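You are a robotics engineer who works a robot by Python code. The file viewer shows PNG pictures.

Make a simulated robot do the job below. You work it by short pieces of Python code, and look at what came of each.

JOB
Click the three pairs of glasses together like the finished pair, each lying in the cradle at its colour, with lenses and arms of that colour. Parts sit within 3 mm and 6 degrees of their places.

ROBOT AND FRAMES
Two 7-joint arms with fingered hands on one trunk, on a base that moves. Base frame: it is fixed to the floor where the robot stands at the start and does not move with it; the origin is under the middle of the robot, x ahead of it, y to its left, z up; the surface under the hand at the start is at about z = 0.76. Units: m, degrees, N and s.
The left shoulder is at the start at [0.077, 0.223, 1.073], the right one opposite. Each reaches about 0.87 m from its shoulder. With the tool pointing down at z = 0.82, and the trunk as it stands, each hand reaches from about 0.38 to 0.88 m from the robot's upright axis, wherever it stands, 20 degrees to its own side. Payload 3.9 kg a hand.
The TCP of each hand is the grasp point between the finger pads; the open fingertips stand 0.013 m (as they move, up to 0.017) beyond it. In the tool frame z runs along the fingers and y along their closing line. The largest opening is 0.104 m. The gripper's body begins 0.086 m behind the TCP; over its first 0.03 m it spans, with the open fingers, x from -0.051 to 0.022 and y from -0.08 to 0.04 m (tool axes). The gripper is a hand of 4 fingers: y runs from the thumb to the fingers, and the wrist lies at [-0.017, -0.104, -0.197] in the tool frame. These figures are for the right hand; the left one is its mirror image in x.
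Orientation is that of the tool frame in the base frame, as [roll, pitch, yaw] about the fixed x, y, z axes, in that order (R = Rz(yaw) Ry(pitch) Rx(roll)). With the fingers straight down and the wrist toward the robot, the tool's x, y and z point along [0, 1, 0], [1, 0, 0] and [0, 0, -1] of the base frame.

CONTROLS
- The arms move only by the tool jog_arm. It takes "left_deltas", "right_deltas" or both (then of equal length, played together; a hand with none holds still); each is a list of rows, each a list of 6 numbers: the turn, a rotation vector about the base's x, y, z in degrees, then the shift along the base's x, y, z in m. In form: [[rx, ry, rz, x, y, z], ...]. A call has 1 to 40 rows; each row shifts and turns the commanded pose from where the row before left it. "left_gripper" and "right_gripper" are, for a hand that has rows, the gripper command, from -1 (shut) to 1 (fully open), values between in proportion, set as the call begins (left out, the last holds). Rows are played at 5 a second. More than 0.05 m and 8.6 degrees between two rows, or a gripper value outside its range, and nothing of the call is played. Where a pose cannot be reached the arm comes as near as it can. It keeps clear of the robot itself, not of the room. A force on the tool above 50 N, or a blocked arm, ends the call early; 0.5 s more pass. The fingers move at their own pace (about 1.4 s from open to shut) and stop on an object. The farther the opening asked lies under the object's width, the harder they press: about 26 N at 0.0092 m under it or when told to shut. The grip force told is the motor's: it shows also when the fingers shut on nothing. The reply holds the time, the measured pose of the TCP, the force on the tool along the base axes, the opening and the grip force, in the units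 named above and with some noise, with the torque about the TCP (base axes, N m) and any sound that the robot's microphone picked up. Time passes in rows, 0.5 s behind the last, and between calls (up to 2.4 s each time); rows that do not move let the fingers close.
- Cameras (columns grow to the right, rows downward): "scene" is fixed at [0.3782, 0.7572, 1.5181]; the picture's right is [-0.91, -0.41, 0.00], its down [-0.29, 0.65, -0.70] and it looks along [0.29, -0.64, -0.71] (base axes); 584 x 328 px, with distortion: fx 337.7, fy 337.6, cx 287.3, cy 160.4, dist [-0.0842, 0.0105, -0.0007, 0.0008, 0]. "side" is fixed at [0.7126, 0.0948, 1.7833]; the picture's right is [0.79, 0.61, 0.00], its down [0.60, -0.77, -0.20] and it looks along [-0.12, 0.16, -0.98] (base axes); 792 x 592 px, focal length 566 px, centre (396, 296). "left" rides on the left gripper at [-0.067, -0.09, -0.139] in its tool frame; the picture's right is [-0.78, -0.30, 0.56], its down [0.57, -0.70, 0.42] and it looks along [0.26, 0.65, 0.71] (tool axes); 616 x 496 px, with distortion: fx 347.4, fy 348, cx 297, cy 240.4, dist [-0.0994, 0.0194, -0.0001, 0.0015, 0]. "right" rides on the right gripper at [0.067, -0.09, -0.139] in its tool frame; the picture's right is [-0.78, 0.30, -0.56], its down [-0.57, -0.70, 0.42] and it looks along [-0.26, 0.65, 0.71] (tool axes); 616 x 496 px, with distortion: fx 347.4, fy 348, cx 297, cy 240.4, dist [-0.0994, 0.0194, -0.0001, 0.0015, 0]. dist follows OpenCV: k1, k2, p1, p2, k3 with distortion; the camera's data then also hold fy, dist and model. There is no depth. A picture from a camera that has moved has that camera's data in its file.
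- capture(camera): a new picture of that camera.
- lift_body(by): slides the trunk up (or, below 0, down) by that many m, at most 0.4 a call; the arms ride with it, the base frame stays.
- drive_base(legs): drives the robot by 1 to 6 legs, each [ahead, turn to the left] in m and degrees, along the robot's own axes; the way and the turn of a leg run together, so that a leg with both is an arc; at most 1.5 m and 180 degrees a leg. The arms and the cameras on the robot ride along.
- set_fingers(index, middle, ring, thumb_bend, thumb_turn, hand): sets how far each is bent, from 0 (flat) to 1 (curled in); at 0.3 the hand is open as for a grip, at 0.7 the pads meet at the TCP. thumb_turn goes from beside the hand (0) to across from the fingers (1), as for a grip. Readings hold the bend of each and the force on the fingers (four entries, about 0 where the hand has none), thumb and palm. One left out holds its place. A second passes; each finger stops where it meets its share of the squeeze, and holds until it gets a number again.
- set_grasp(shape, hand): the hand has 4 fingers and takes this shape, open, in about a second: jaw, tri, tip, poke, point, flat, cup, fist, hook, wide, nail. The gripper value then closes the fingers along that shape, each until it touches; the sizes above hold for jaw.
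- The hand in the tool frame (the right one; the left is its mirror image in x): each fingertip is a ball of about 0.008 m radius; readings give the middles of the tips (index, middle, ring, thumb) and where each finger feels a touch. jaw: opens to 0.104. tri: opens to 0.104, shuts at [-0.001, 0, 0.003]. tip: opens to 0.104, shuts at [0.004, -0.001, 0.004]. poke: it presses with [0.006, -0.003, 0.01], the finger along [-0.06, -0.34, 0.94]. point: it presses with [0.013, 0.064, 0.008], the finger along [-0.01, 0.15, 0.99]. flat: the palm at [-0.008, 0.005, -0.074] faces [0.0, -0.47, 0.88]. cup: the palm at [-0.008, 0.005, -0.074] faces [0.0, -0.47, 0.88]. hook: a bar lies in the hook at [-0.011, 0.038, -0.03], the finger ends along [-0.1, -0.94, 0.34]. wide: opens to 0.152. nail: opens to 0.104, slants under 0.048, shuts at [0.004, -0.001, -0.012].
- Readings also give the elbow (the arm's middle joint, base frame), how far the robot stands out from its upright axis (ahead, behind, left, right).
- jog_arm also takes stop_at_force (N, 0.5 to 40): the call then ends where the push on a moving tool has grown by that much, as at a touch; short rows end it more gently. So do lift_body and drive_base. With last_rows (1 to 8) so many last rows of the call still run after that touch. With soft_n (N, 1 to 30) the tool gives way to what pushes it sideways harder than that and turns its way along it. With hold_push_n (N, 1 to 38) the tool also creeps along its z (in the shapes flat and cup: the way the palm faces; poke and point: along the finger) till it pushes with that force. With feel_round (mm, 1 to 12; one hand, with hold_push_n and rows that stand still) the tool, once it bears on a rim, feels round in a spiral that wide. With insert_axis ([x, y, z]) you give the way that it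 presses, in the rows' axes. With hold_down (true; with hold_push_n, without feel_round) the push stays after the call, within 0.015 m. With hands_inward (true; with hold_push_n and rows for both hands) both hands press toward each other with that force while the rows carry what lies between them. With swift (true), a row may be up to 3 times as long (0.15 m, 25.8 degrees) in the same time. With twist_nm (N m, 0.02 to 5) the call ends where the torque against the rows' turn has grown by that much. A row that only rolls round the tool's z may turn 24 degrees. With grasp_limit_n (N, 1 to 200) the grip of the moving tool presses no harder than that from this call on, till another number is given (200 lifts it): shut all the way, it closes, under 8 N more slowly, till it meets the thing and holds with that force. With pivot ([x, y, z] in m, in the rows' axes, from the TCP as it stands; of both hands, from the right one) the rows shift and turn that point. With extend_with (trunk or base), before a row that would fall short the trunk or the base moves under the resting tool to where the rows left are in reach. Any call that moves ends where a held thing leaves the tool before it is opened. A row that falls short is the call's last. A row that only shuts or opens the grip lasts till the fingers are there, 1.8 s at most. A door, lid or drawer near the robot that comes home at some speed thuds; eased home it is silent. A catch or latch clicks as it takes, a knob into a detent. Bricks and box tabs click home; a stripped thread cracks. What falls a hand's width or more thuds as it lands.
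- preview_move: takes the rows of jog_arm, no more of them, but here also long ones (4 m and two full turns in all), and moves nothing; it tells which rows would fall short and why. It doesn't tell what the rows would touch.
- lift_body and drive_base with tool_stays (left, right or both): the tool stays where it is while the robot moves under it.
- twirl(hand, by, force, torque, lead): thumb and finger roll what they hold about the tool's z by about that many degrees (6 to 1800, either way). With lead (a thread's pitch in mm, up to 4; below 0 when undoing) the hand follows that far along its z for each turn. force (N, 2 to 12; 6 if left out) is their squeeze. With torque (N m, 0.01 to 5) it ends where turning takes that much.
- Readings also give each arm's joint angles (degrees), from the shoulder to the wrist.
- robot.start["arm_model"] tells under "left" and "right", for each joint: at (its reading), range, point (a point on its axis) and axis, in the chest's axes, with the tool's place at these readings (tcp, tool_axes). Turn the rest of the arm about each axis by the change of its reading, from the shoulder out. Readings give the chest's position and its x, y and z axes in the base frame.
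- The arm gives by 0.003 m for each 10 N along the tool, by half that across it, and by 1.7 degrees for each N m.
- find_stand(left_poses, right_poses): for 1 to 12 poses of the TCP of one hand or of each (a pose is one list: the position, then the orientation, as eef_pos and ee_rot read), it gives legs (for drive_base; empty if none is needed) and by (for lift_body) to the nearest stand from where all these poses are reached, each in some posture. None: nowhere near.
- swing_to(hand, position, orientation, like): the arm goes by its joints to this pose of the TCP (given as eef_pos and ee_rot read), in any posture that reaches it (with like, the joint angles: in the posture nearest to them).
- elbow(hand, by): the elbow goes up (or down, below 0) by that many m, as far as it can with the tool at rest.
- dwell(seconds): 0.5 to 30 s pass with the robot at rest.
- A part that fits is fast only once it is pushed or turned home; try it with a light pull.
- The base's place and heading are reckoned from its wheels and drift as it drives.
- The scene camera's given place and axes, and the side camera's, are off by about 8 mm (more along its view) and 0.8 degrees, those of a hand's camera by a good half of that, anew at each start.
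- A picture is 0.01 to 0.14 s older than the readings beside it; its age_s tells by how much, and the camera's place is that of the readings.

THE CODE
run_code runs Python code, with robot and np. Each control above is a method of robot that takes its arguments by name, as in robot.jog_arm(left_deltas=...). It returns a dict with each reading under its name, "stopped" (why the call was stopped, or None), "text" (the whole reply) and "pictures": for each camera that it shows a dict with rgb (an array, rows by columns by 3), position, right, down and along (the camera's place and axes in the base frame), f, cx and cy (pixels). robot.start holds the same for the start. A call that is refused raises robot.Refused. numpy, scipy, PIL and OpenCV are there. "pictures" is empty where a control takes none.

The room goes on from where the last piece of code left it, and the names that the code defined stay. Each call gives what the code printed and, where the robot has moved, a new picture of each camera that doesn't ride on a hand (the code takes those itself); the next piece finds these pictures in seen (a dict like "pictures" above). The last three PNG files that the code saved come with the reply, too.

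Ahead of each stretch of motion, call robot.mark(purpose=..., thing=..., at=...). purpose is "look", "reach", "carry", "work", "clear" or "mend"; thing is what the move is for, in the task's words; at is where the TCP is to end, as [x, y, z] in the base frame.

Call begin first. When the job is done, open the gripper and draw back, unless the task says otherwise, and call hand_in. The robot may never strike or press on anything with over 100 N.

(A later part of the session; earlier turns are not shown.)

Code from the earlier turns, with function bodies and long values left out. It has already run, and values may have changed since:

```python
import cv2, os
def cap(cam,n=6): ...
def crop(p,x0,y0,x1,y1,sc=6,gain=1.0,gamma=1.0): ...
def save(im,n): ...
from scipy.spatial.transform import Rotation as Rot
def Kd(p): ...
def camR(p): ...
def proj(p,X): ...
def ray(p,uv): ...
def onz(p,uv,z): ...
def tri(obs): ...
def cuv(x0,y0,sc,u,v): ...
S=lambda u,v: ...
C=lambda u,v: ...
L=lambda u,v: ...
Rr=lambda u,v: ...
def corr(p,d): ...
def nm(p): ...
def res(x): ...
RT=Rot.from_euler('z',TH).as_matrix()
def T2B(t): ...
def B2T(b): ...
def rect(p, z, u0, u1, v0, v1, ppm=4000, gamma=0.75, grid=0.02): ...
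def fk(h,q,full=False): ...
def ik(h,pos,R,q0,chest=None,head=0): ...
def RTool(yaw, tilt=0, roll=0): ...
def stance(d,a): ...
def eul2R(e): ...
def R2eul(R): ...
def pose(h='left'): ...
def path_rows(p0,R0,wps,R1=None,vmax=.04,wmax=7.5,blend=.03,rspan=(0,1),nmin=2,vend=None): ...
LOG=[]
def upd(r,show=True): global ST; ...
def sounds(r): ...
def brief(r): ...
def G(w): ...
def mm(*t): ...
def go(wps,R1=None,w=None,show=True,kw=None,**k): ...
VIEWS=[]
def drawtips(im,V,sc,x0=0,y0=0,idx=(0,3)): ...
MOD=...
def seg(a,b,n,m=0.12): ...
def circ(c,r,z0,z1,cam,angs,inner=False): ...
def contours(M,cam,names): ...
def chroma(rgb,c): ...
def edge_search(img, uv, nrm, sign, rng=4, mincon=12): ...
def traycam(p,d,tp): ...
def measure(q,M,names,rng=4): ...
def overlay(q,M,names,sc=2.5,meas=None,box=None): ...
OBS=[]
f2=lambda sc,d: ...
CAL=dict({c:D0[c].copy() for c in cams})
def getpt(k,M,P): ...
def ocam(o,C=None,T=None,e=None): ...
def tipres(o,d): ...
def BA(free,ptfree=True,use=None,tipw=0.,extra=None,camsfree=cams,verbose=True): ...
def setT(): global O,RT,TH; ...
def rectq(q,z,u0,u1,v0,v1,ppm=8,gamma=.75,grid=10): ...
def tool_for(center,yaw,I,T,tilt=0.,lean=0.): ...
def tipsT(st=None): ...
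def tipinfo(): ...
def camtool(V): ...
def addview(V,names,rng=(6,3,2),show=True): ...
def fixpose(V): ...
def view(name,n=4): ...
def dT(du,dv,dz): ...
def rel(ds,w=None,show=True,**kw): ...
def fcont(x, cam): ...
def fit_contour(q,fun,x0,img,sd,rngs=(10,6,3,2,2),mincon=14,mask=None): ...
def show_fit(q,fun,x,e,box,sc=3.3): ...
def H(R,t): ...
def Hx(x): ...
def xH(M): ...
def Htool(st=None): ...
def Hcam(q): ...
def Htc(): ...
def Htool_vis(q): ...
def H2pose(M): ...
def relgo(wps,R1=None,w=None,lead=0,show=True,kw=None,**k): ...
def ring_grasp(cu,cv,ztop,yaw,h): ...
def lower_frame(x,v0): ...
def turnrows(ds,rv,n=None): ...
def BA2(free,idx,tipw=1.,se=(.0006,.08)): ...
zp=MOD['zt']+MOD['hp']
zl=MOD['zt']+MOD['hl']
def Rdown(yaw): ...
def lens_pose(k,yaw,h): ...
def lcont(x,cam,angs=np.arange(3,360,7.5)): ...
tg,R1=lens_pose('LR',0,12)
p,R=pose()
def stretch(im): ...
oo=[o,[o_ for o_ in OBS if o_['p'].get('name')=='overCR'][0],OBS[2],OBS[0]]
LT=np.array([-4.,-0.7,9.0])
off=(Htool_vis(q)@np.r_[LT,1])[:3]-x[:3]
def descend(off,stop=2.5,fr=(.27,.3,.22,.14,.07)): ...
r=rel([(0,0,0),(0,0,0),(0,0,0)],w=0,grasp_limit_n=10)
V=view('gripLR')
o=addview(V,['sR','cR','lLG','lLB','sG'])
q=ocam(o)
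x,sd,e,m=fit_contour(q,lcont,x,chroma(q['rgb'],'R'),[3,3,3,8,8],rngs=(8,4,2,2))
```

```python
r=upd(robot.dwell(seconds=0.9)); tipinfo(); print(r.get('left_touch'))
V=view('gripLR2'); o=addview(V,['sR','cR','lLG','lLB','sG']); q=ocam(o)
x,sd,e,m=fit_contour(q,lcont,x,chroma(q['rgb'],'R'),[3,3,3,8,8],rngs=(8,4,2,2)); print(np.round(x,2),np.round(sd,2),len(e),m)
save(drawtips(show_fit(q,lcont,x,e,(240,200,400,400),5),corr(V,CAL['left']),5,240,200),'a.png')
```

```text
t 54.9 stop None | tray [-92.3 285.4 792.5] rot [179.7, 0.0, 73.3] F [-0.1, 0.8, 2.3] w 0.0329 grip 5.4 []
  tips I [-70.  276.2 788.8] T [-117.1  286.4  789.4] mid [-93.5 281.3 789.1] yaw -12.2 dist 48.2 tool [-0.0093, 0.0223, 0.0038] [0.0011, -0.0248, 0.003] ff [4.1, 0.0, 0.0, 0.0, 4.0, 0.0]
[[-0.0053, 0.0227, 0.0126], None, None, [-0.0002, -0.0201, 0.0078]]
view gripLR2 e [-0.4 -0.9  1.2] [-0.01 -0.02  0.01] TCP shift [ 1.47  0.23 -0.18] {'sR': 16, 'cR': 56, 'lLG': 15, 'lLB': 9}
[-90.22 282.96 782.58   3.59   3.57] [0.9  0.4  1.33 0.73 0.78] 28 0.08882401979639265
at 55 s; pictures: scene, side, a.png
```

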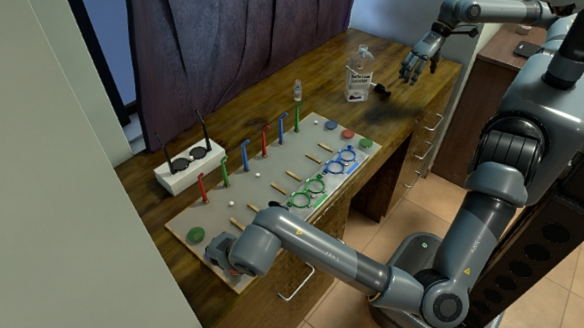

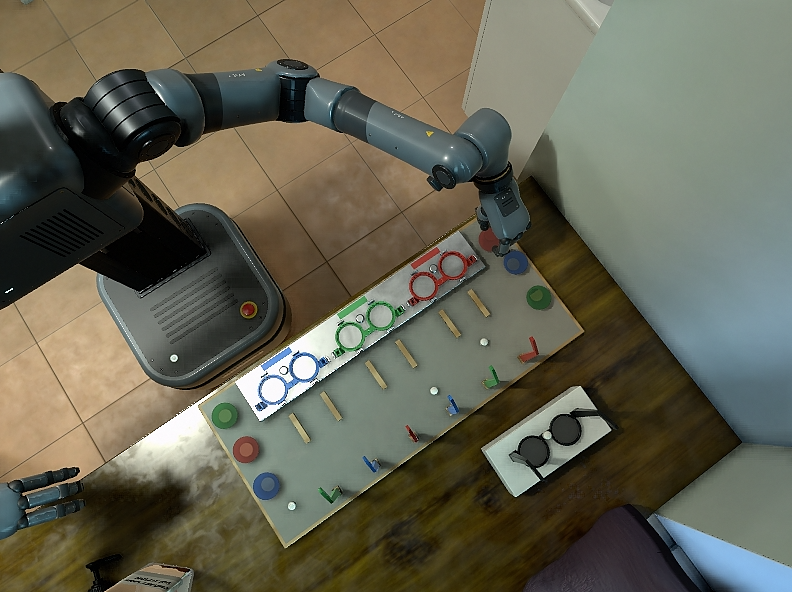

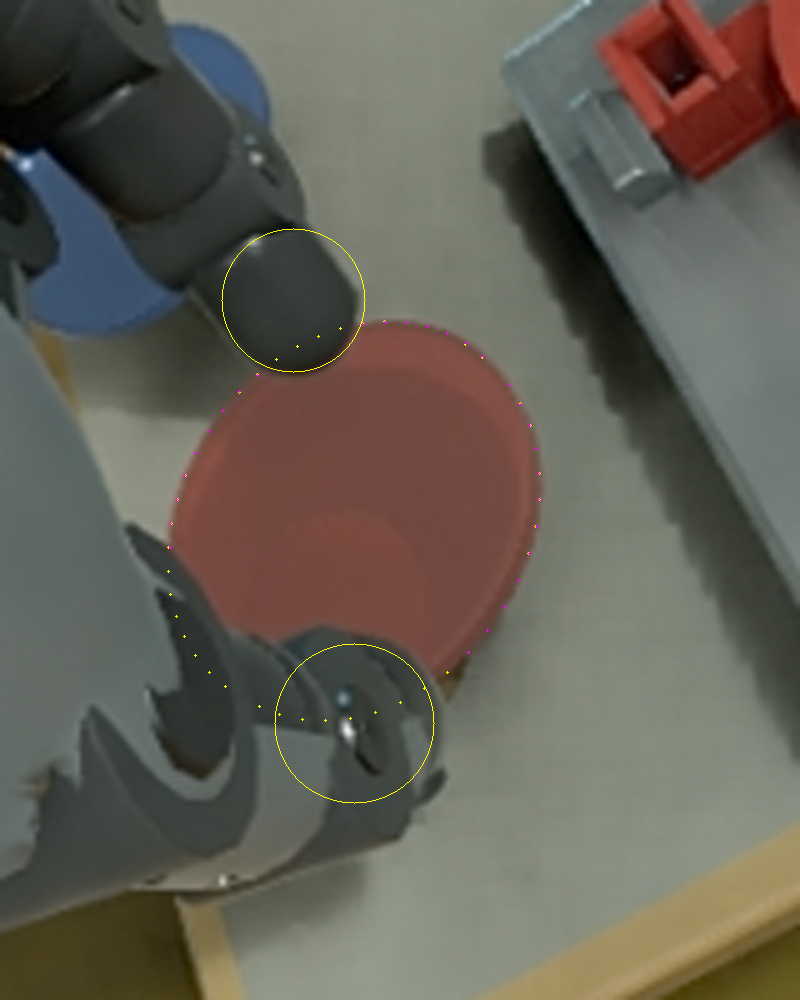

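```python
robot.mark(purpose='carry',thing='red lens',at=mm(-88,198,803).tolist())
r=rel([(0,0,1.5),(0,0,2.5),(0,0,6),(0,0,10),(0,0,10),(0,0,5)]); tipinfo(); print(r.get('left_touch'))
V=view('liftLR'); o=addview(V,['sR','cR','lLG','lLB','sG']); q=ocam(o)
x0=x.copy(); x0[2]+=33
x,sd,e,m=fit_contour(q,lcont,x0,chroma(q['rgb'],'R'),[3,3,3,8,8],rngs=(10,6,3,2,2)); print(np.round(x,2),np.round(sd,2),len(e),m)
print(np.linalg.inv(Htool_vis(q))@np.r_[x[:3],1])
save(drawtips(show_fit(q,lcont,x,e,(240,200,400,400),5),corr(V,CAL['left']),5,240,200),'a.png')
```

```text
t 56.5 stop None | tray [-92.5 284.2 826.4] rot [179.7, 0.0, 73.3] F [-0.6, 0.1, -0.4] w 0.0283 grip 9.8 ["left joints allow a turn about the tool's z of: [100.0, -110.0]"]
  tips I [-73.9 274.8 822.2] T [-113.4  284.7  823.9] mid [-93.7 279.8 823. ] yaw -14.1 dist 40.7 tool [-0.0095, 0.0185, 0.0043] [0.0006, -0.0209, 0.0024] ff [6.7, 0.0, 0.0, 0.1, 6.7, 0.1]
[[-0.0038, 0.0194, 0.0116], None, None, [-0.0017, -0.0237, 0.0121]]
view liftLR e [-0.8 -0.9  1.1] [-0.02 -0.02  0.01] TCP shift [1.54 0.51 0.05] {'sR': 17, 'cR': 59, 'lLG': 15, 'lLB': 15}
[-93.37 282.28 815.73   0.09   1.18] [1.06 0.48 1.61 0.92 0.94] 25 0.10538515021578643
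[-2.4564 -2.478  10.7053  1.    ]
at 56 s; pictures: scene, side, a.png
```

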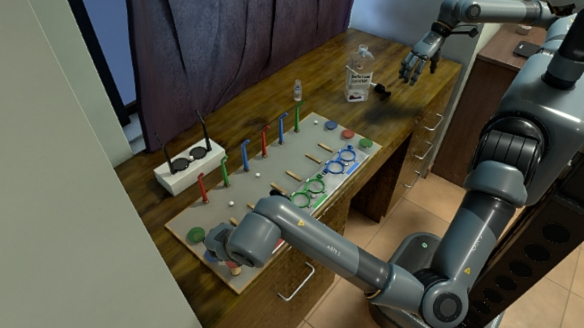

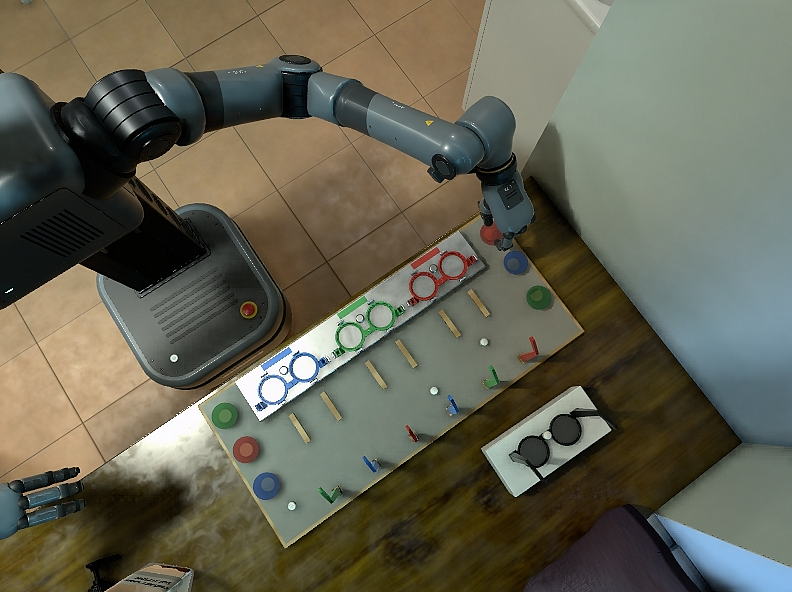

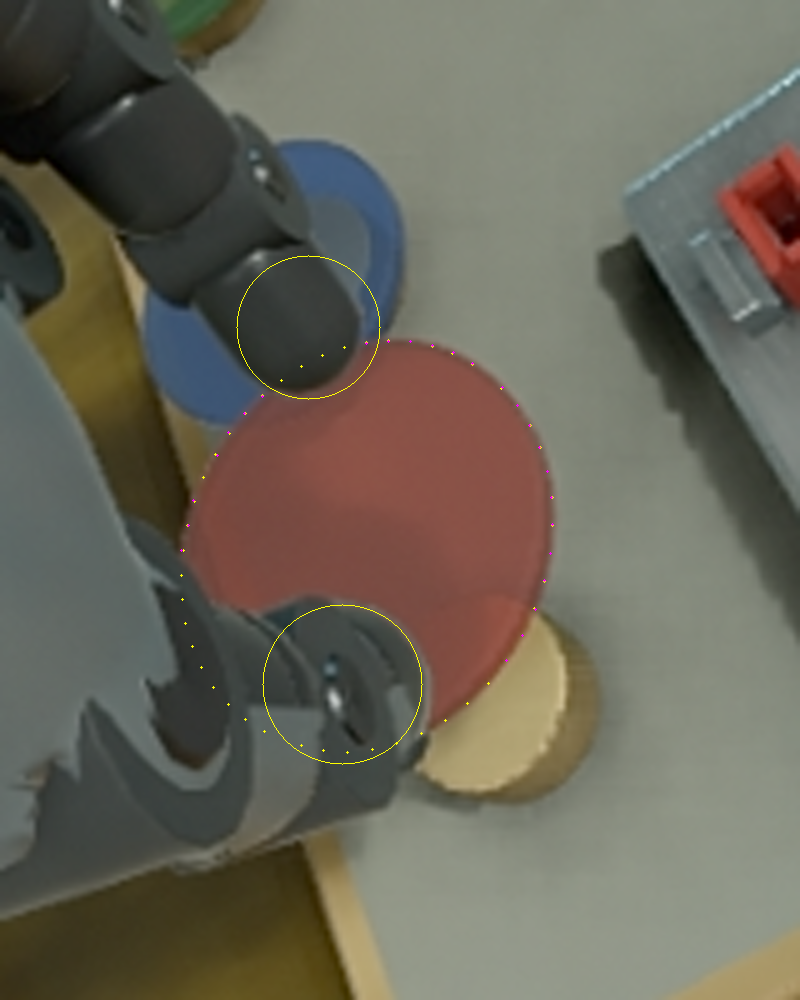

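```python
def lens_in_tool(V,col,x0=(-2.5,-2.5,10.5),rngs=(10,6,3,2,2),mask=None):
    # work in the tool frame turned upright (x, -y, -z)
    F=np.diag([1,-1,-1.,1]); Hc=F@Htc(); q=dict(V); q['position']=Hc[:3,3]; q['right'],q['down'],q['along']=Hc[:3,:3].T.copy()
    x,sd,e,m=fit_contour(q,lcont,[x0[0],-x0[1],-x0[2],0,0],chroma(V['rgb'],col),[3,3,.4,5,5],rngs=rngs,mask=mask)
    return np.array([x[0],-x[1],-x[2]]),x,e,q,m
Lin,xl,el,ql_,m=lens_in_tool(V,'R'); print(Lin,xl,m)
def ringc(c,s):
    a=np.radians(MOD['c'+c+'a']); return np.array([MOD['c'+c+'u']-s*MOD['rs']*np.sin(a),MOD['c'+c+'v']+s*MOD['rs']*np.cos(a),zp+MOD['hf']])
R1=Rdown(0); tg=mm(*(ringc('R',1)+[0,0,13]))-R1@Lin/1000; p,R=pose()
robot.mark(purpose='carry',thing='red lens',at=(tg-[0,0,.011]).tolist())
r=relgo([tg+dT(0,12,11),tg],R1,vmax=.025,blend=.015); tipinfo()
V=view('lensR1'); o=addview(V,['sR','sG','cG']); q=ocam(o)
def fc3(x,cam): return fcont([x[0],x[1],zp,x[2],0,0],cam)
def lens_mask(V,Lin,grow=3):
    F=np.diag([1,-1,-1.,1]); Hc=F@Htc(); q=dict(V); q['position']=Hc[:3,3]; q['right'],q['down'],q['along']=Hc[:3,:3].T.copy()
    poly=proj(q,lcont([Lin[0],-Lin[1],-Lin[2],0,0],q['position'])[0]).astype(np.float32)
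    return lambda e: np.array([cv2.pointPolygonTest(poly,(float(a[0]),float(a[1])),True)<-grow for a in e]),poly
mk,poly=lens_mask(V,Lin)
x,sd,e,m=fit_contour(q,fc3,[MOD['cRu'],MOD['cRv'],MOD['cRa']],chroma(q['rgb'],'R'),[1.5,1.5,1],rngs=(4,2,2),mask=mk); print(np.round(x,2),np.round(sd,2),len(e),m)
MOD['cRu'],MOD['cRv'],MOD['cRa']=x
off=(Htool_vis(q)@np.r_[Lin,1])[:3]-ringc('R',1); print('off',off)
save(show_fit(q,fc3,x,np.vstack([e,poly]),(200,100,600,420),4),'a.png')
```

```text
[-2.5255 -2.6529 10.468 ] [ -2.5255   2.6529 -10.468   -0.8974   0.4044] 0.10851928695024347
t 57.8 stop None | tray [-87.8 196.  815.6] rot [179.7, -0.2, 72.8] F [0.0, -0.2, -0.1] w 0.0283 grip 10.0 ["left joints allow a turn about the tool's z of: [180.0, -90.0]"]
  miss [-1.1 -0.5 -0.3] rows 5 joints [-14.9, 45.6, 30.5, 116.0, 55.7, -77.8, -3.9]
  tips I [-69.3 186.5 811.4] T [-108.7  196.7  813.1] mid [-89.  191.6 812.2] yaw -14.6 dist 40.7 tool [-0.0095, 0.0185, 0.0043] [0.0006, -0.0209, 0.0024] ff [6.6, 0.0, 0.1, 0.0, 6.7, 0.0]
view lensR1 e [-0.9  0.4  0.6] [0.04 0.04 0.2 ] TCP shift [ 0.44  1.01 -0.1 ] {'sR': 24, 'cG': 20}
[-88.87 160.82   0.78] [0.05 0.04 0.08] 82 0.22807878687373054
off [-0.687   0.8026 12.596 ]
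at 58 s; pictures: scene, side, a.png
```

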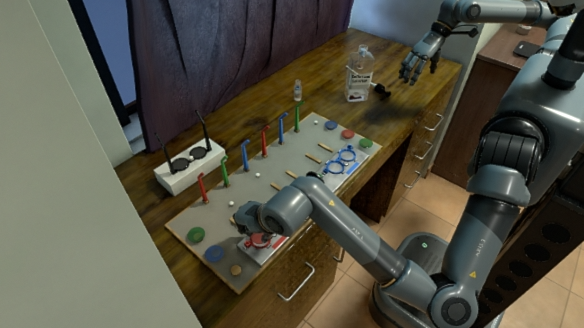

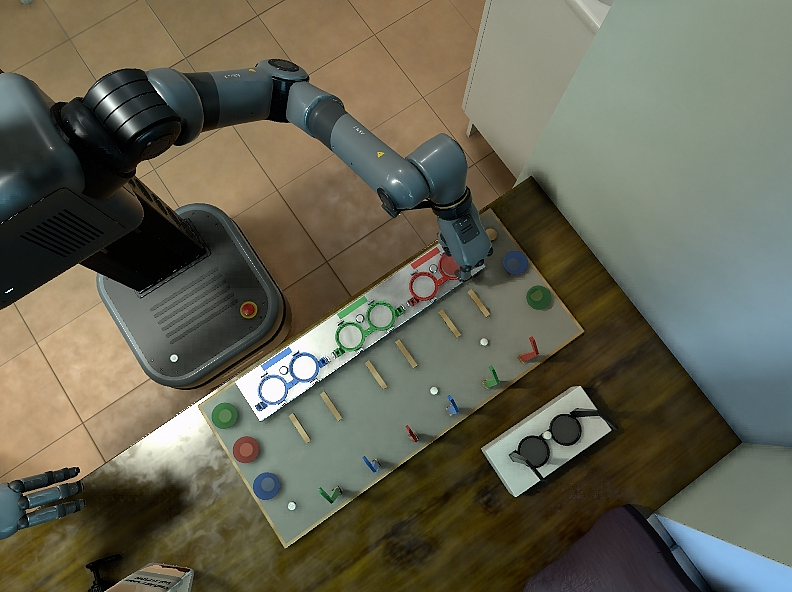

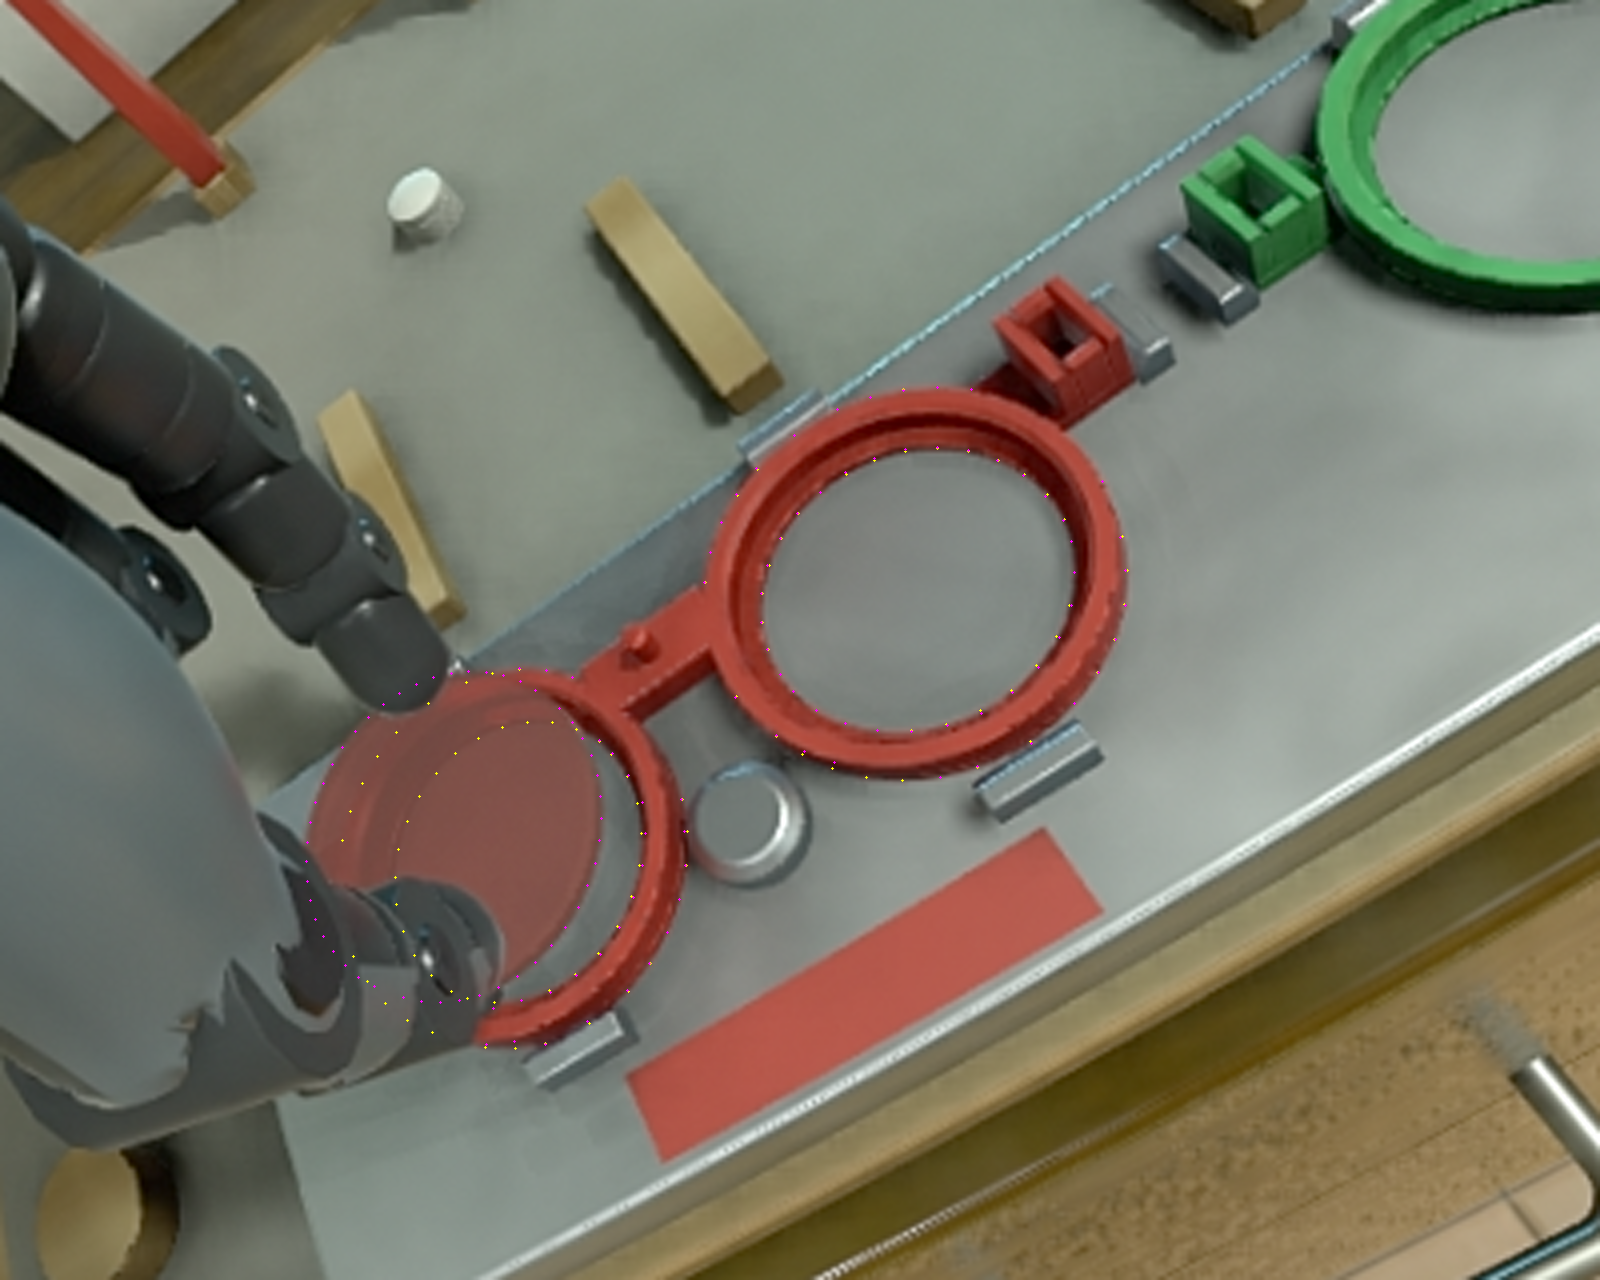

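```python
r=descend(off-[0,0,1.0],stop=2.5); tipinfo()
def check_lens(c,s,names,name,save_as='a.png'):
    global V,q,o
    V=view(name); o=addview(V,names); q=ocam(o)
    mk,poly=lens_mask(V,Lin)
    x,sd,e,m=fit_contour(q,fc3,[MOD['c'+c+'u'],MOD['c'+c+'v'],MOD['c'+c+'a']],chroma(q['rgb'],c),[1.5,1.5,1],rngs=(4,2,2),mask=mk); print('frame',np.round(x,2),np.round(sd,2),len(e),round(m,2))
    MOD['c'+c+'u'],MOD['c'+c+'v'],MOD['c'+c+'a']=x
    off=(Htool_vis(q)@np.r_[Lin,1])[:3]-ringc(c,s); print('off',off)
    if save_as: save(show_fit(q,fc3,x,np.vstack([e,poly]),(230,150,500,420),4.5),save_as)
    return off
off=check_lens('R',1,['sR','sG','cG'],'lensR1b')
```

```text
t 59.5 stop stopped in row 5 (left hand): the force on the tool changed by as much as was asked; the commanded pose now lies on the row's line, as far along as the tool got | tray [-84.3 196.6 806.4] rot [179.7, -0.2, 72.8] F [-0.2, 0.3, 0.3] w 0.0279 grip 10.4 ["left joints allow a turn about the tool's z of: [180.0, -90.0]", "stopped in row 5 (left hand): the force on the tool changed by as much as was asked; the commanded pose now lies on the row's line, as far along as the tool got"]
  tips I [-65.8 187.9 802.6] T [-105.1  198.1  804.1] mid [-85.5 193.  803.3] yaw -14.5 dist 40.6 tool [-0.0086, 0.0185, 0.0039] [0.0014, -0.0208, 0.0022] ff [6.6, 0.1, 0.0, 0.0, 6.7, 0.0]
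view lensR1b e [0.4 0.9 0.2] [0.09 0.11 0.14] TCP shift [-0.52 -0.06 -0.82] {'sR': 24, 'cG': 19}
frame [-88.52 161.01   0.57] [0.04 0.04 0.07] 78 0.19
off [1.3787 0.0717 2.6801]
at 59 s; pictures: scene, side, a.png
```

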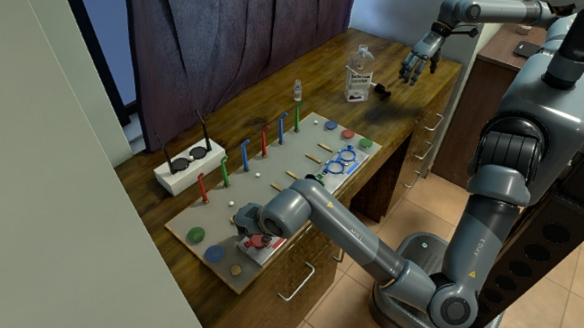

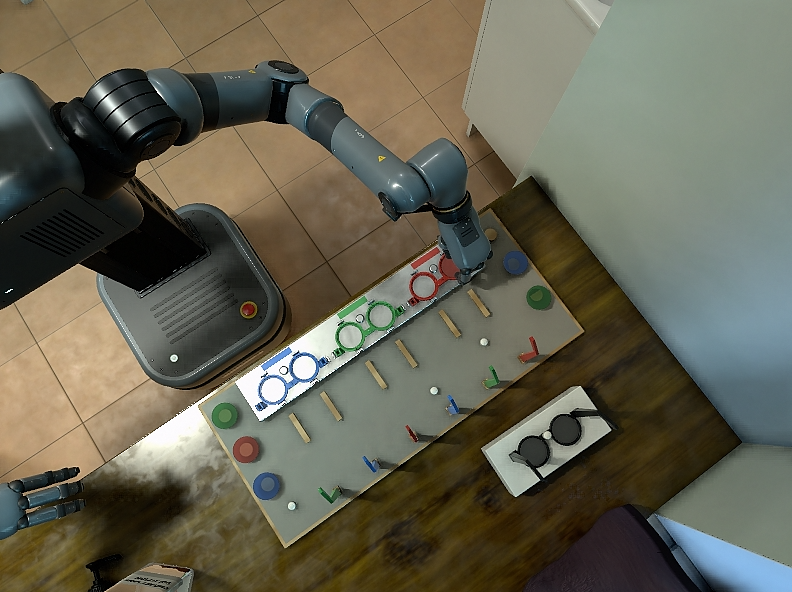

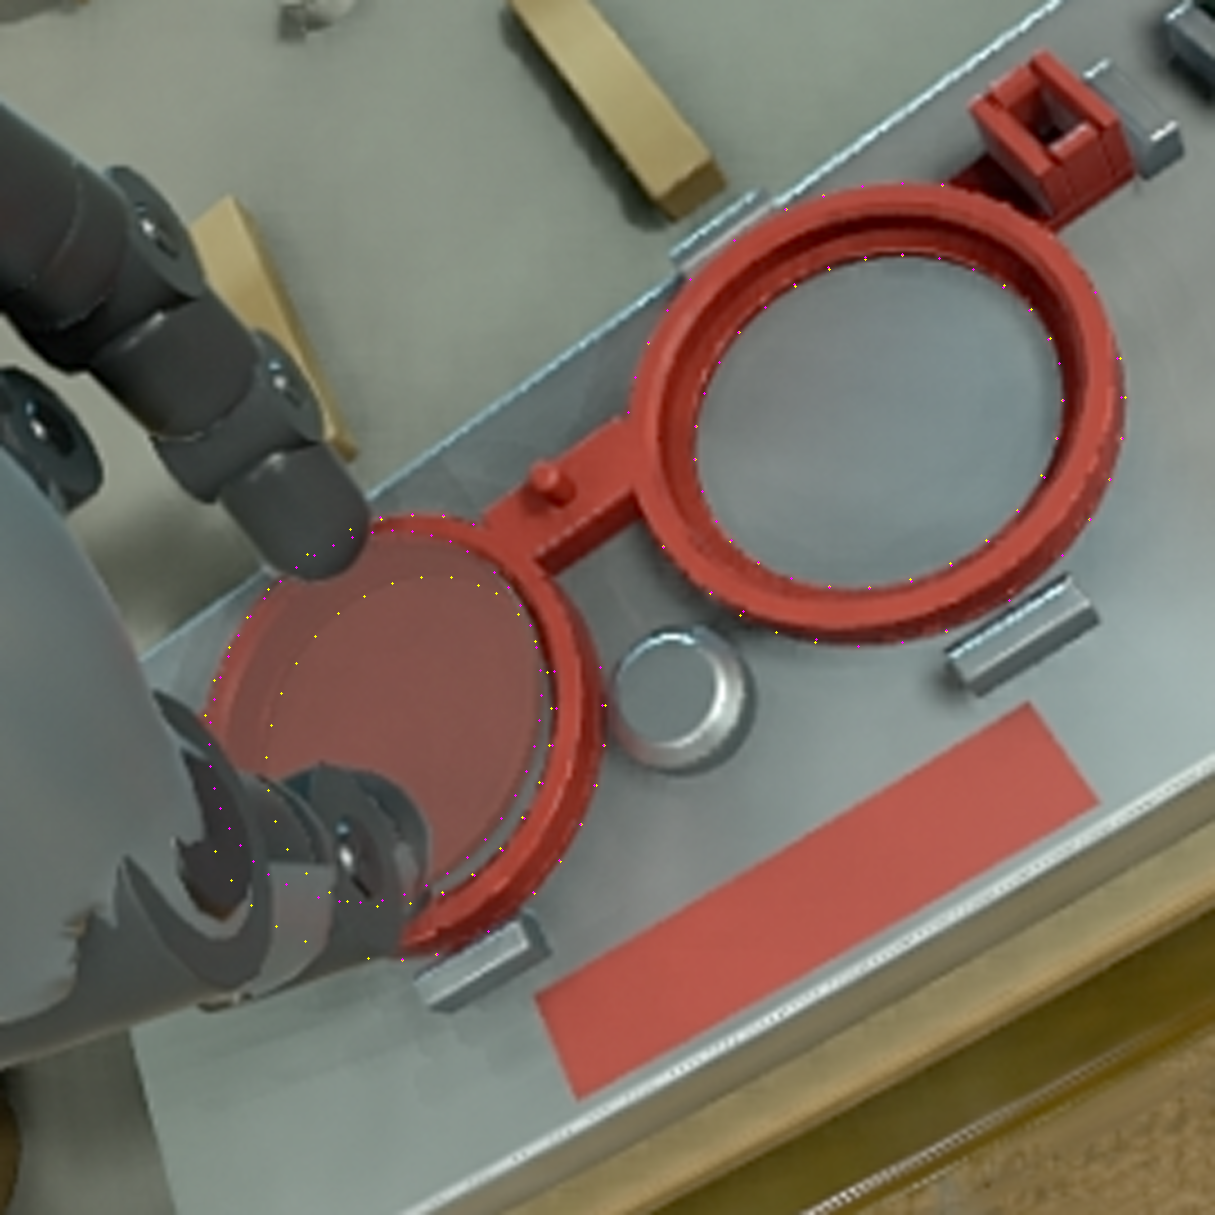

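```python
r=rel([(-1.3,0,0)]); tipinfo()
off=check_lens('R',1,['sR','sG','cG'],'lensR1c',None)
if np.hypot(off[0],off[1])<0.9:
    r=rel([(0,0,0),(0,0,0),(0,0,2.5),(0,0,2.5)],w=.034); tipinfo()
V=view('lensR1d'); save(crop(V,230,150,500,420,4.5,gamma=.7),'a.png')
```

```text
t 59.9 stop None | tray [-88.1 196.9 805.7] rot [179.7, -0.2, 72.8] F [-0.3, 0.4, -0.2] w 0.0279 grip 9.7 ["left joints allow a turn about the tool's z of: [180.0, -90.0]"]
  tips I [-69.6 188.3 801.9] T [-108.9  198.4  803.4] mid [-89.2 193.3 802.6] yaw -14.5 dist 40.6 tool [-0.0086, 0.0185, 0.0039] [0.0014, -0.0208, 0.0022] ff [6.5, 0.0, 0.0, 0.1, 6.5, 0.0]
view lensR1c e [-0.4 -0.9  1.4] [0.13 0.07 0.14] TCP shift [ 1.98 -0.18 -0.39] {'sR': 24, 'cG': 19}
frame [-88.45 161.04   0.44] [0.05 0.04 0.08] 70 0.11
off [-0.0232  0.2416  2.4148]
t 61.6 stop None | tray [-86.1 196.9 810.1] rot [179.7, -0.2, 72.8] F [0.3, -0.5, 0.3] w 0.0329 grip 0.0 ["left joints allow a turn about the tool's z of: [180.0, -90.0]"]
  tips I [-62.1 188.  805. ] T [-110.8  197.   806.9] mid [-86.4 192.5 805.9] yaw -10.4 dist 49.5 tool [-0.0088, 0.024, 0.0052] [0.0, -0.0247, 0.0031] ff [0.1, 0.0, 0.1, 0.0, 0.2, 0.0]
at 62 s; pictures: scene, side, a.png
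```

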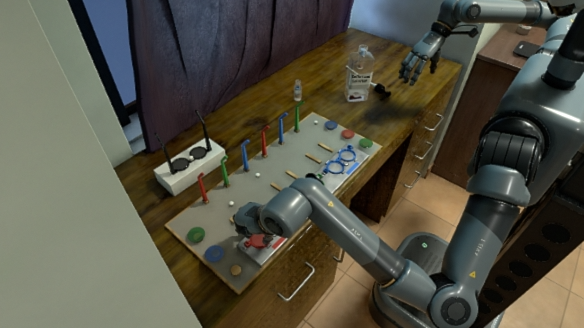

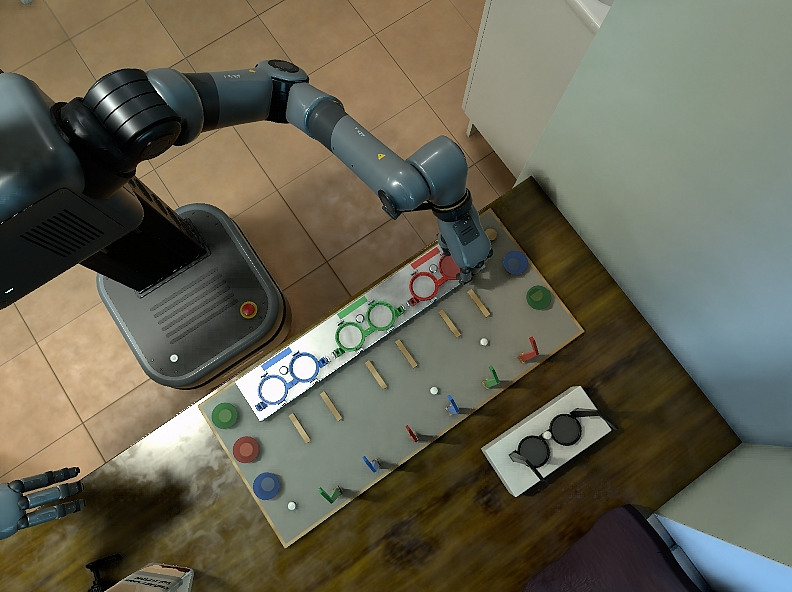

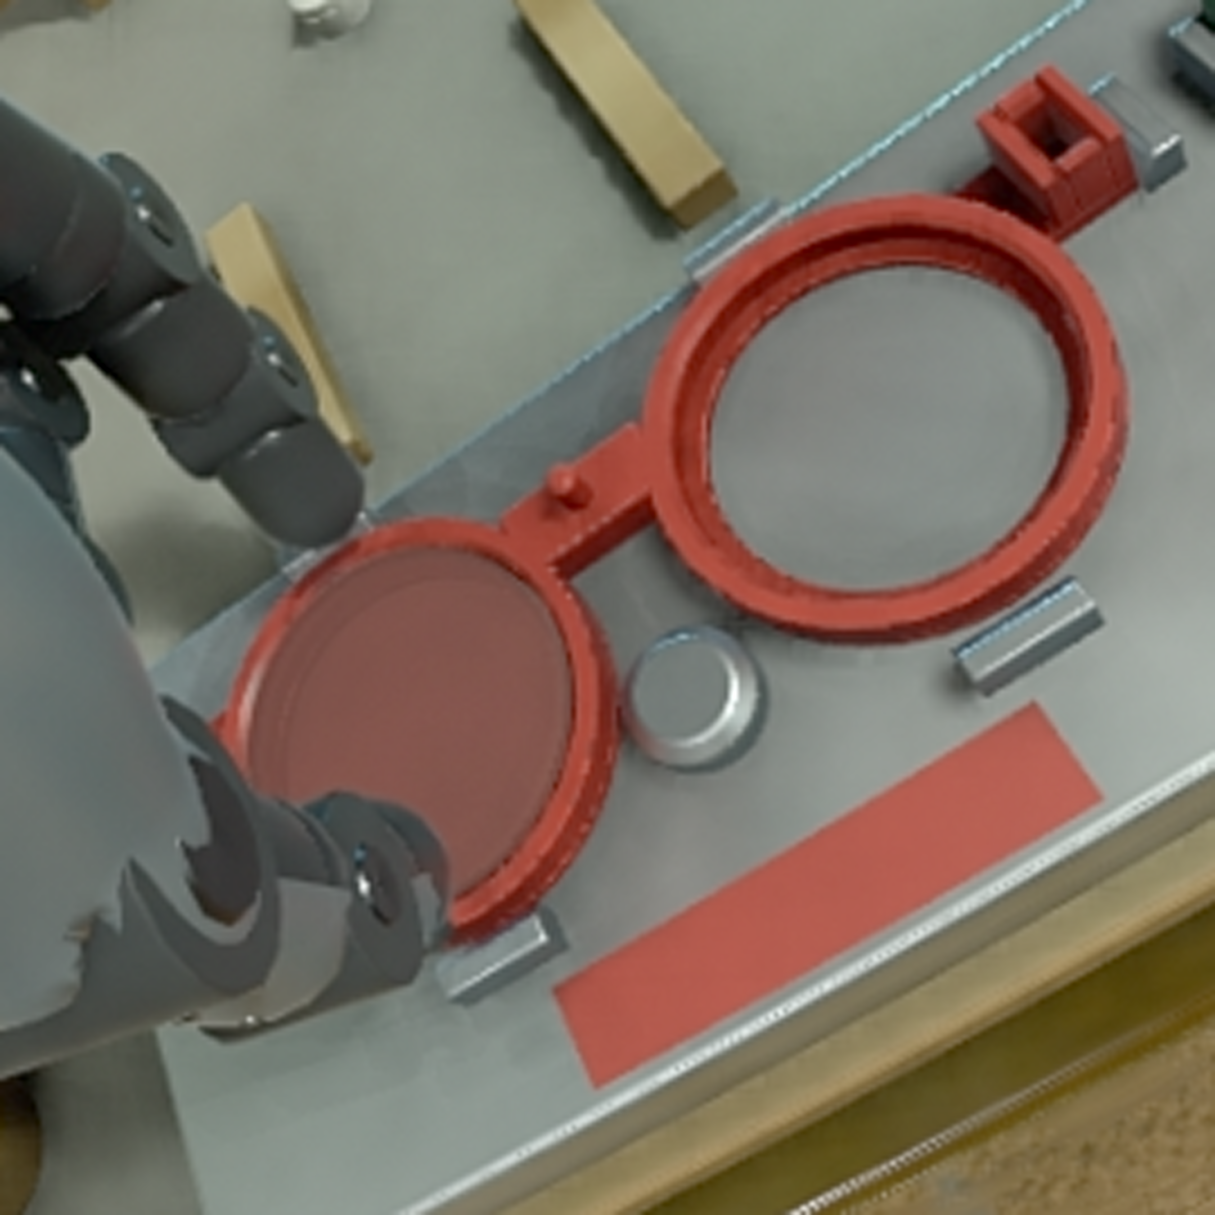

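```python
robot.mark(purpose='work',thing='red lens',at=mm(-87,197,804).tolist())
r=rel([(0,0,0),(0,0,0)]+[(0,0,-2)]*3+[(0,0,-1.5)]*7,w=.004,stop_at_force=16); tipinfo(); print(r.get('left_touch')); print(r['text'][-700:])
V=view('pressR1'); save(crop(V,230,150,500,420,4.5,gamma=.7),'a.png')
```

```text
t 65.9 stop None | tray [-87.5 197.2 803.6] rot [179.4, -0.5, 72.9] F [0.9, 0.7, 14.2] w 0.0058 grip 0.1 ["left joints allow a turn about the tool's z of: [180.0, -230.0]", 'heard: snap']
  tips I [-78.9 189.1 799.5] T [-98.4 196.9 800.4] mid [-88.7 193.  800. ] yaw -21.9 dist 21.0 tool [-0.0081, 0.0086, 0.0041] [-0.0003, -0.0109, 0.0031] ff [4.2, 0.1, 0.0, 0.0, 10.6, 0.0]
[[-0.0123, 0.0092, 0.0127], None, None, [-0.0034, -0.0136, 0.0125]]
t_grip_force: 0.0
right_shape: jaw
right_bend: [0.3, 0.3, 0.3, 0.3, 0.98]
right_finger forces: [0.0, 0.1, 0.1, 0.0, 0.1, 0.2]
right_fingertips: [[0.0122, 0.0592, 0.003], [-0.0114, 0.0593, 0.0039], [-0.0344, 0.0595, -0.0003], [-0.0001, -0.0597, 0.0008]]
right_joint angles: [1.2, 97.9, 12.2, 137.8, 122.8, -59.6, -30.1]
right_elbow: [-0.0009, -0.5233, 1.1221]
left joints allow a turn about the tool's z of: [180.0, -230.0]
trunk travel left (down, up): [-0.528, 0.412]
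robot x, y, heading: [0.0603, -0.0065, -17.7]
stands out: [0.484, 0.243, 0.585, 0.583]
chest position: [0.0548, -0.0091, 1.0749]
chest axes: [[0.9538, -0.3005, 0.0015], [0.3005, 0.9538, 0.0017], [-0.0019, -0.0012, 1.0]]
heard: snap
at 66 s; pictures: scene, side, a.png
```

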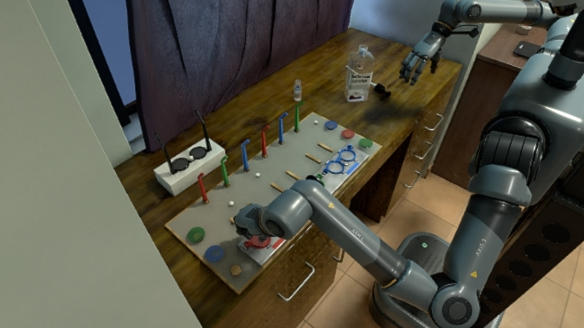

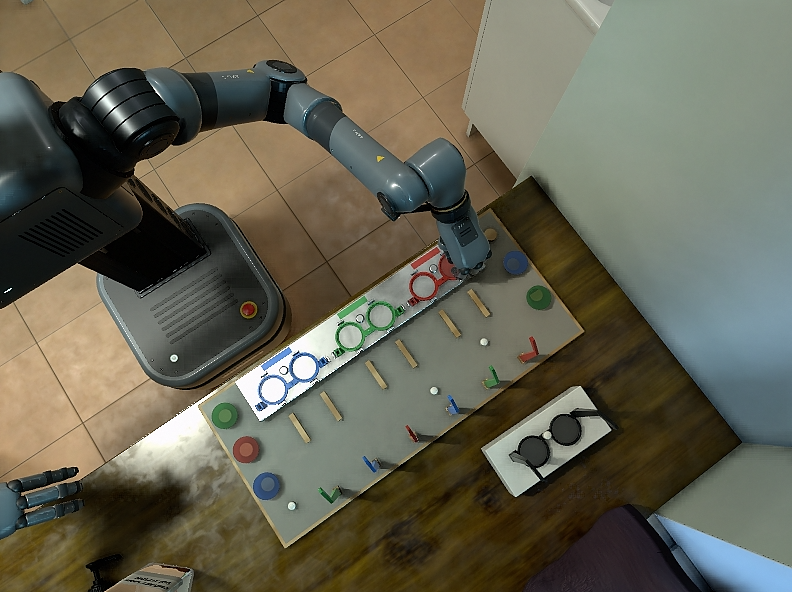

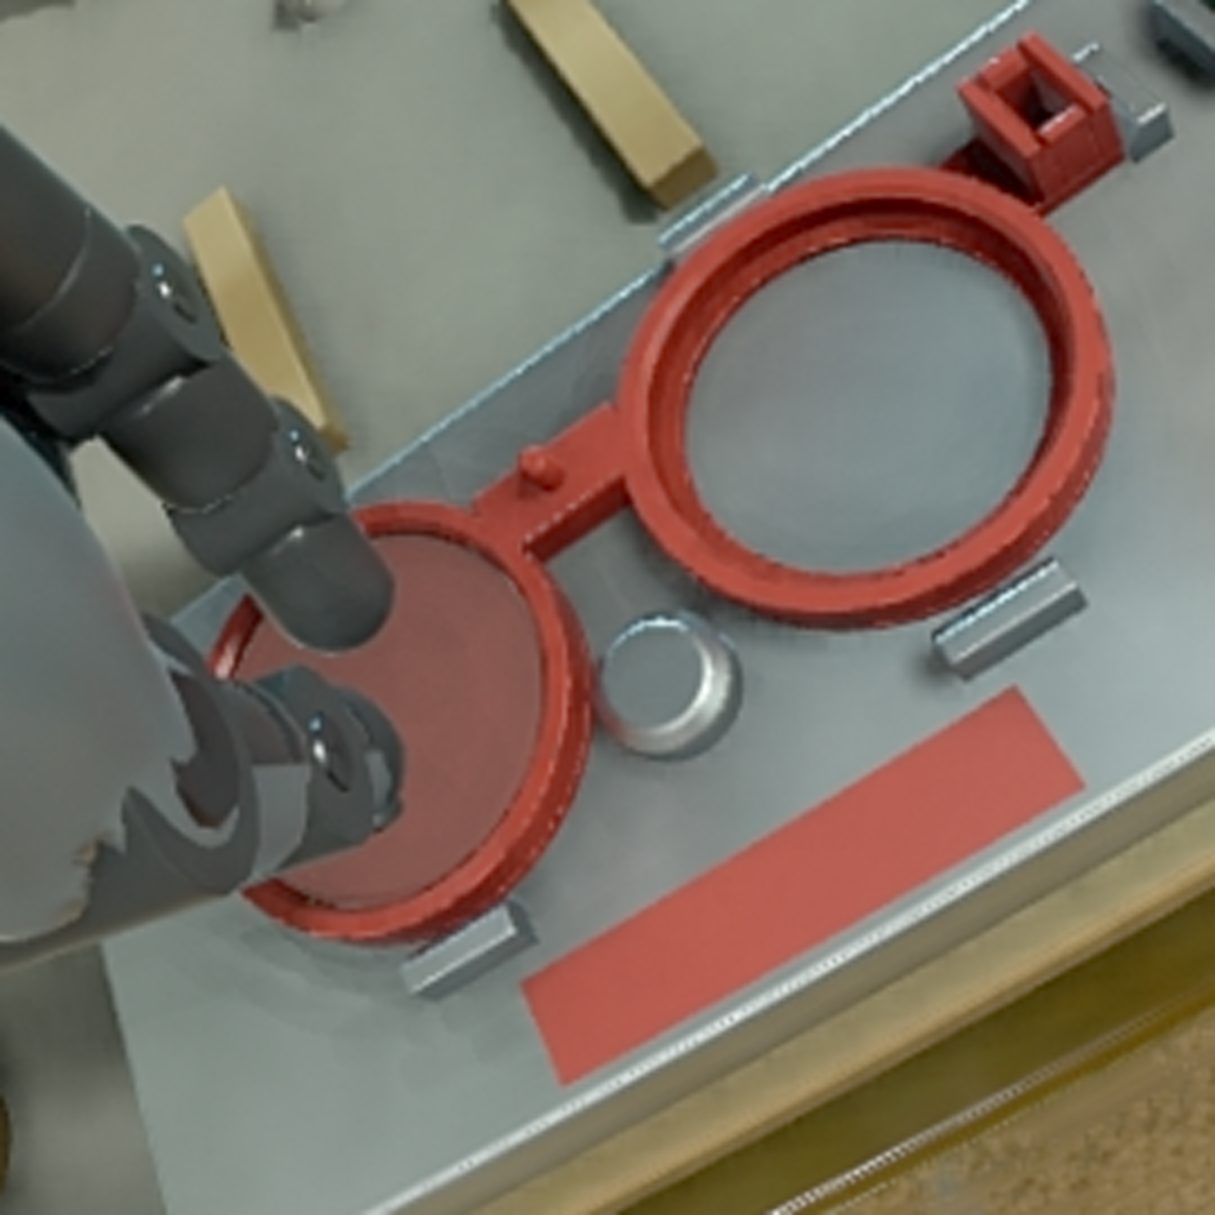

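```python
EST={'p':None}
def set_est(q): EST['p']=mm(*Htool_vis(q)[:3,3])
def jog(rows,w=None,show=True,**kw):
    a=dict(left_deltas=[list(map(float,r_)) for r_ in rows],**kw)
    if w is not None: a['left_gripper']=G(w)
    r=upd(robot.jog_arm(**a),False)
    if r['stopped'] or 'hold_push_n' in kw: EST['p']=np.array(r['left_eef_pos'])
    else: EST['p']=EST['p']+np.array(rows)[:,3:].sum(0)
    if show: brief(r)
    return r
def sounds(r):
    return [l[:110] for l in r['text'].split('\n') if not any(l.startswith(s) for s in ['time','left_','right_','trunk','robot x','stands','chest','left joints allow','stopped in'])]
def brief(r):
    print('t',r['time'],'stop',(r['stopped'] or '')[:70],'| tray',np.round(B2T(r['left_eef_pos'])*1000,1),'F',r['left_wrist_force'],'w',r['left_gripper_width'],'grip',r['left_grip_force'],sounds(r))
def rel(ds,w=None,show=True,**kw): return jog([[0,0,0]+dT(*d).tolist() for d in ds],w,show,**kw)
def here(): return EST['p'].copy(),pose()[1]
def relgo(wps,R1=None,w=None,lead=0,show=True,kw=None,pre=None,**k):
    p,R=here(); rows=[[0]*6]*lead
    if pre:
        rows=rows+[[0,0,0]+dT(*d).tolist() for d in pre]; p=p+dT(*np.sum(pre,0))
    rows=rows+path_rows(p,R,wps,R1,**k)
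    r=jog(rows,w,show,**(kw or {}))
    if show: print('  miss',np.round((np.array(r['left_eef_pos'])-wps[-1])@RT*1000,1),'rows',len(rows),'joints',r['left_joint angles'])
    return r
EST['p']=np.array(LOG[-2]['left_eef_pos'])+dT(0,0,-16.5)
def look(name,names):
    global V,o,q
    V=view(name); o=addview(V,names); q=ocam(o); set_est(q); return q
def over_lens(k,yaw,names,via=24,vmax=.04,pre=None):
    global off,x
    tg,R1=lens_pose(k,yaw,12); p,R=here()
    if pre: p=p+dT(*np.sum(pre,0))
    robot.mark(purpose='reach',thing={'R':'red','G':'green','B':'blue'}[k[1]]+' lens',at=(tg-[0,0,.012]).tolist())
    d=(tg-p)*[1,1,0]; d/=np.linalg.norm(d); zz=zp/1000+.046
    r=relgo([np.r_[p[:2]+d[:2]*.006,zz],np.r_[tg[:2]-d[:2]*.008,zz-.004],tg],R1,w=.040,vmax=vmax,blend=.02,rspan=(.08,.9),pre=pre); tipinfo()
    look('over'+k,names)
    x,sd,e,m=fit_contour(q,lcont,[MOD['l'+k+'u'],MOD['l'+k+'v'],zl,0,0],chroma(q['rgb'],k[1]),[3,3,.3,.3,.3],rngs=(4,2,2)); print('lens',np.round(x,2),np.round(sd,2),len(e),round(m,2))
    off=(Htool_vis(q)@np.r_[LT,1])[:3]-x[:3]; print('off',off)
    save(drawtips(show_fit(q,lcont,x,e,(150,0,616,496),2.2),corr(V,CAL['left']),2.2,150,0),'a.png')
over_lens('LB',0,['sR','lLG','lLB','cG'],vmax=.03,pre=[(0,0,6),(0,0,7)])
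```

```text
t 68.0 stop  | tray [-30.6 300.  804.1] F [0.9, -0.8, 0.0] w 0.0406 grip 0.0 []
  miss [-2.2  0.9  0.5] rows 9 joints [2.2, 55.3, 24.8, 84.5, 62.1, -73.6, -17.8]
  tips I [ -3.2 290.8 798.8] T [-59.7 299.2 801.3] mid [-31.4 295.  800. ] yaw -8.5 dist 57.2 tool [-0.0093, 0.0274, 0.0053] [-0.0006, -0.0291, 0.0029] ff [0.0, 0.1, 0.0, 0.0, 0.1, 0.1]
view overLB e [-0.4 -1.1  0.5] [0.19 0.11 0.13] TCP shift [ 1.6  -0.68  0.4 ] {'lLG': 14, 'lLB': 20}
lens [-29.12 294.99 782.72  -0.04   0.12] [0.16 0.09 0.25 0.24 0.25] 39 0.08
off [-0.5857  0.2424 12.8166]
at 68 s; pictures: scene, side, a.png
```

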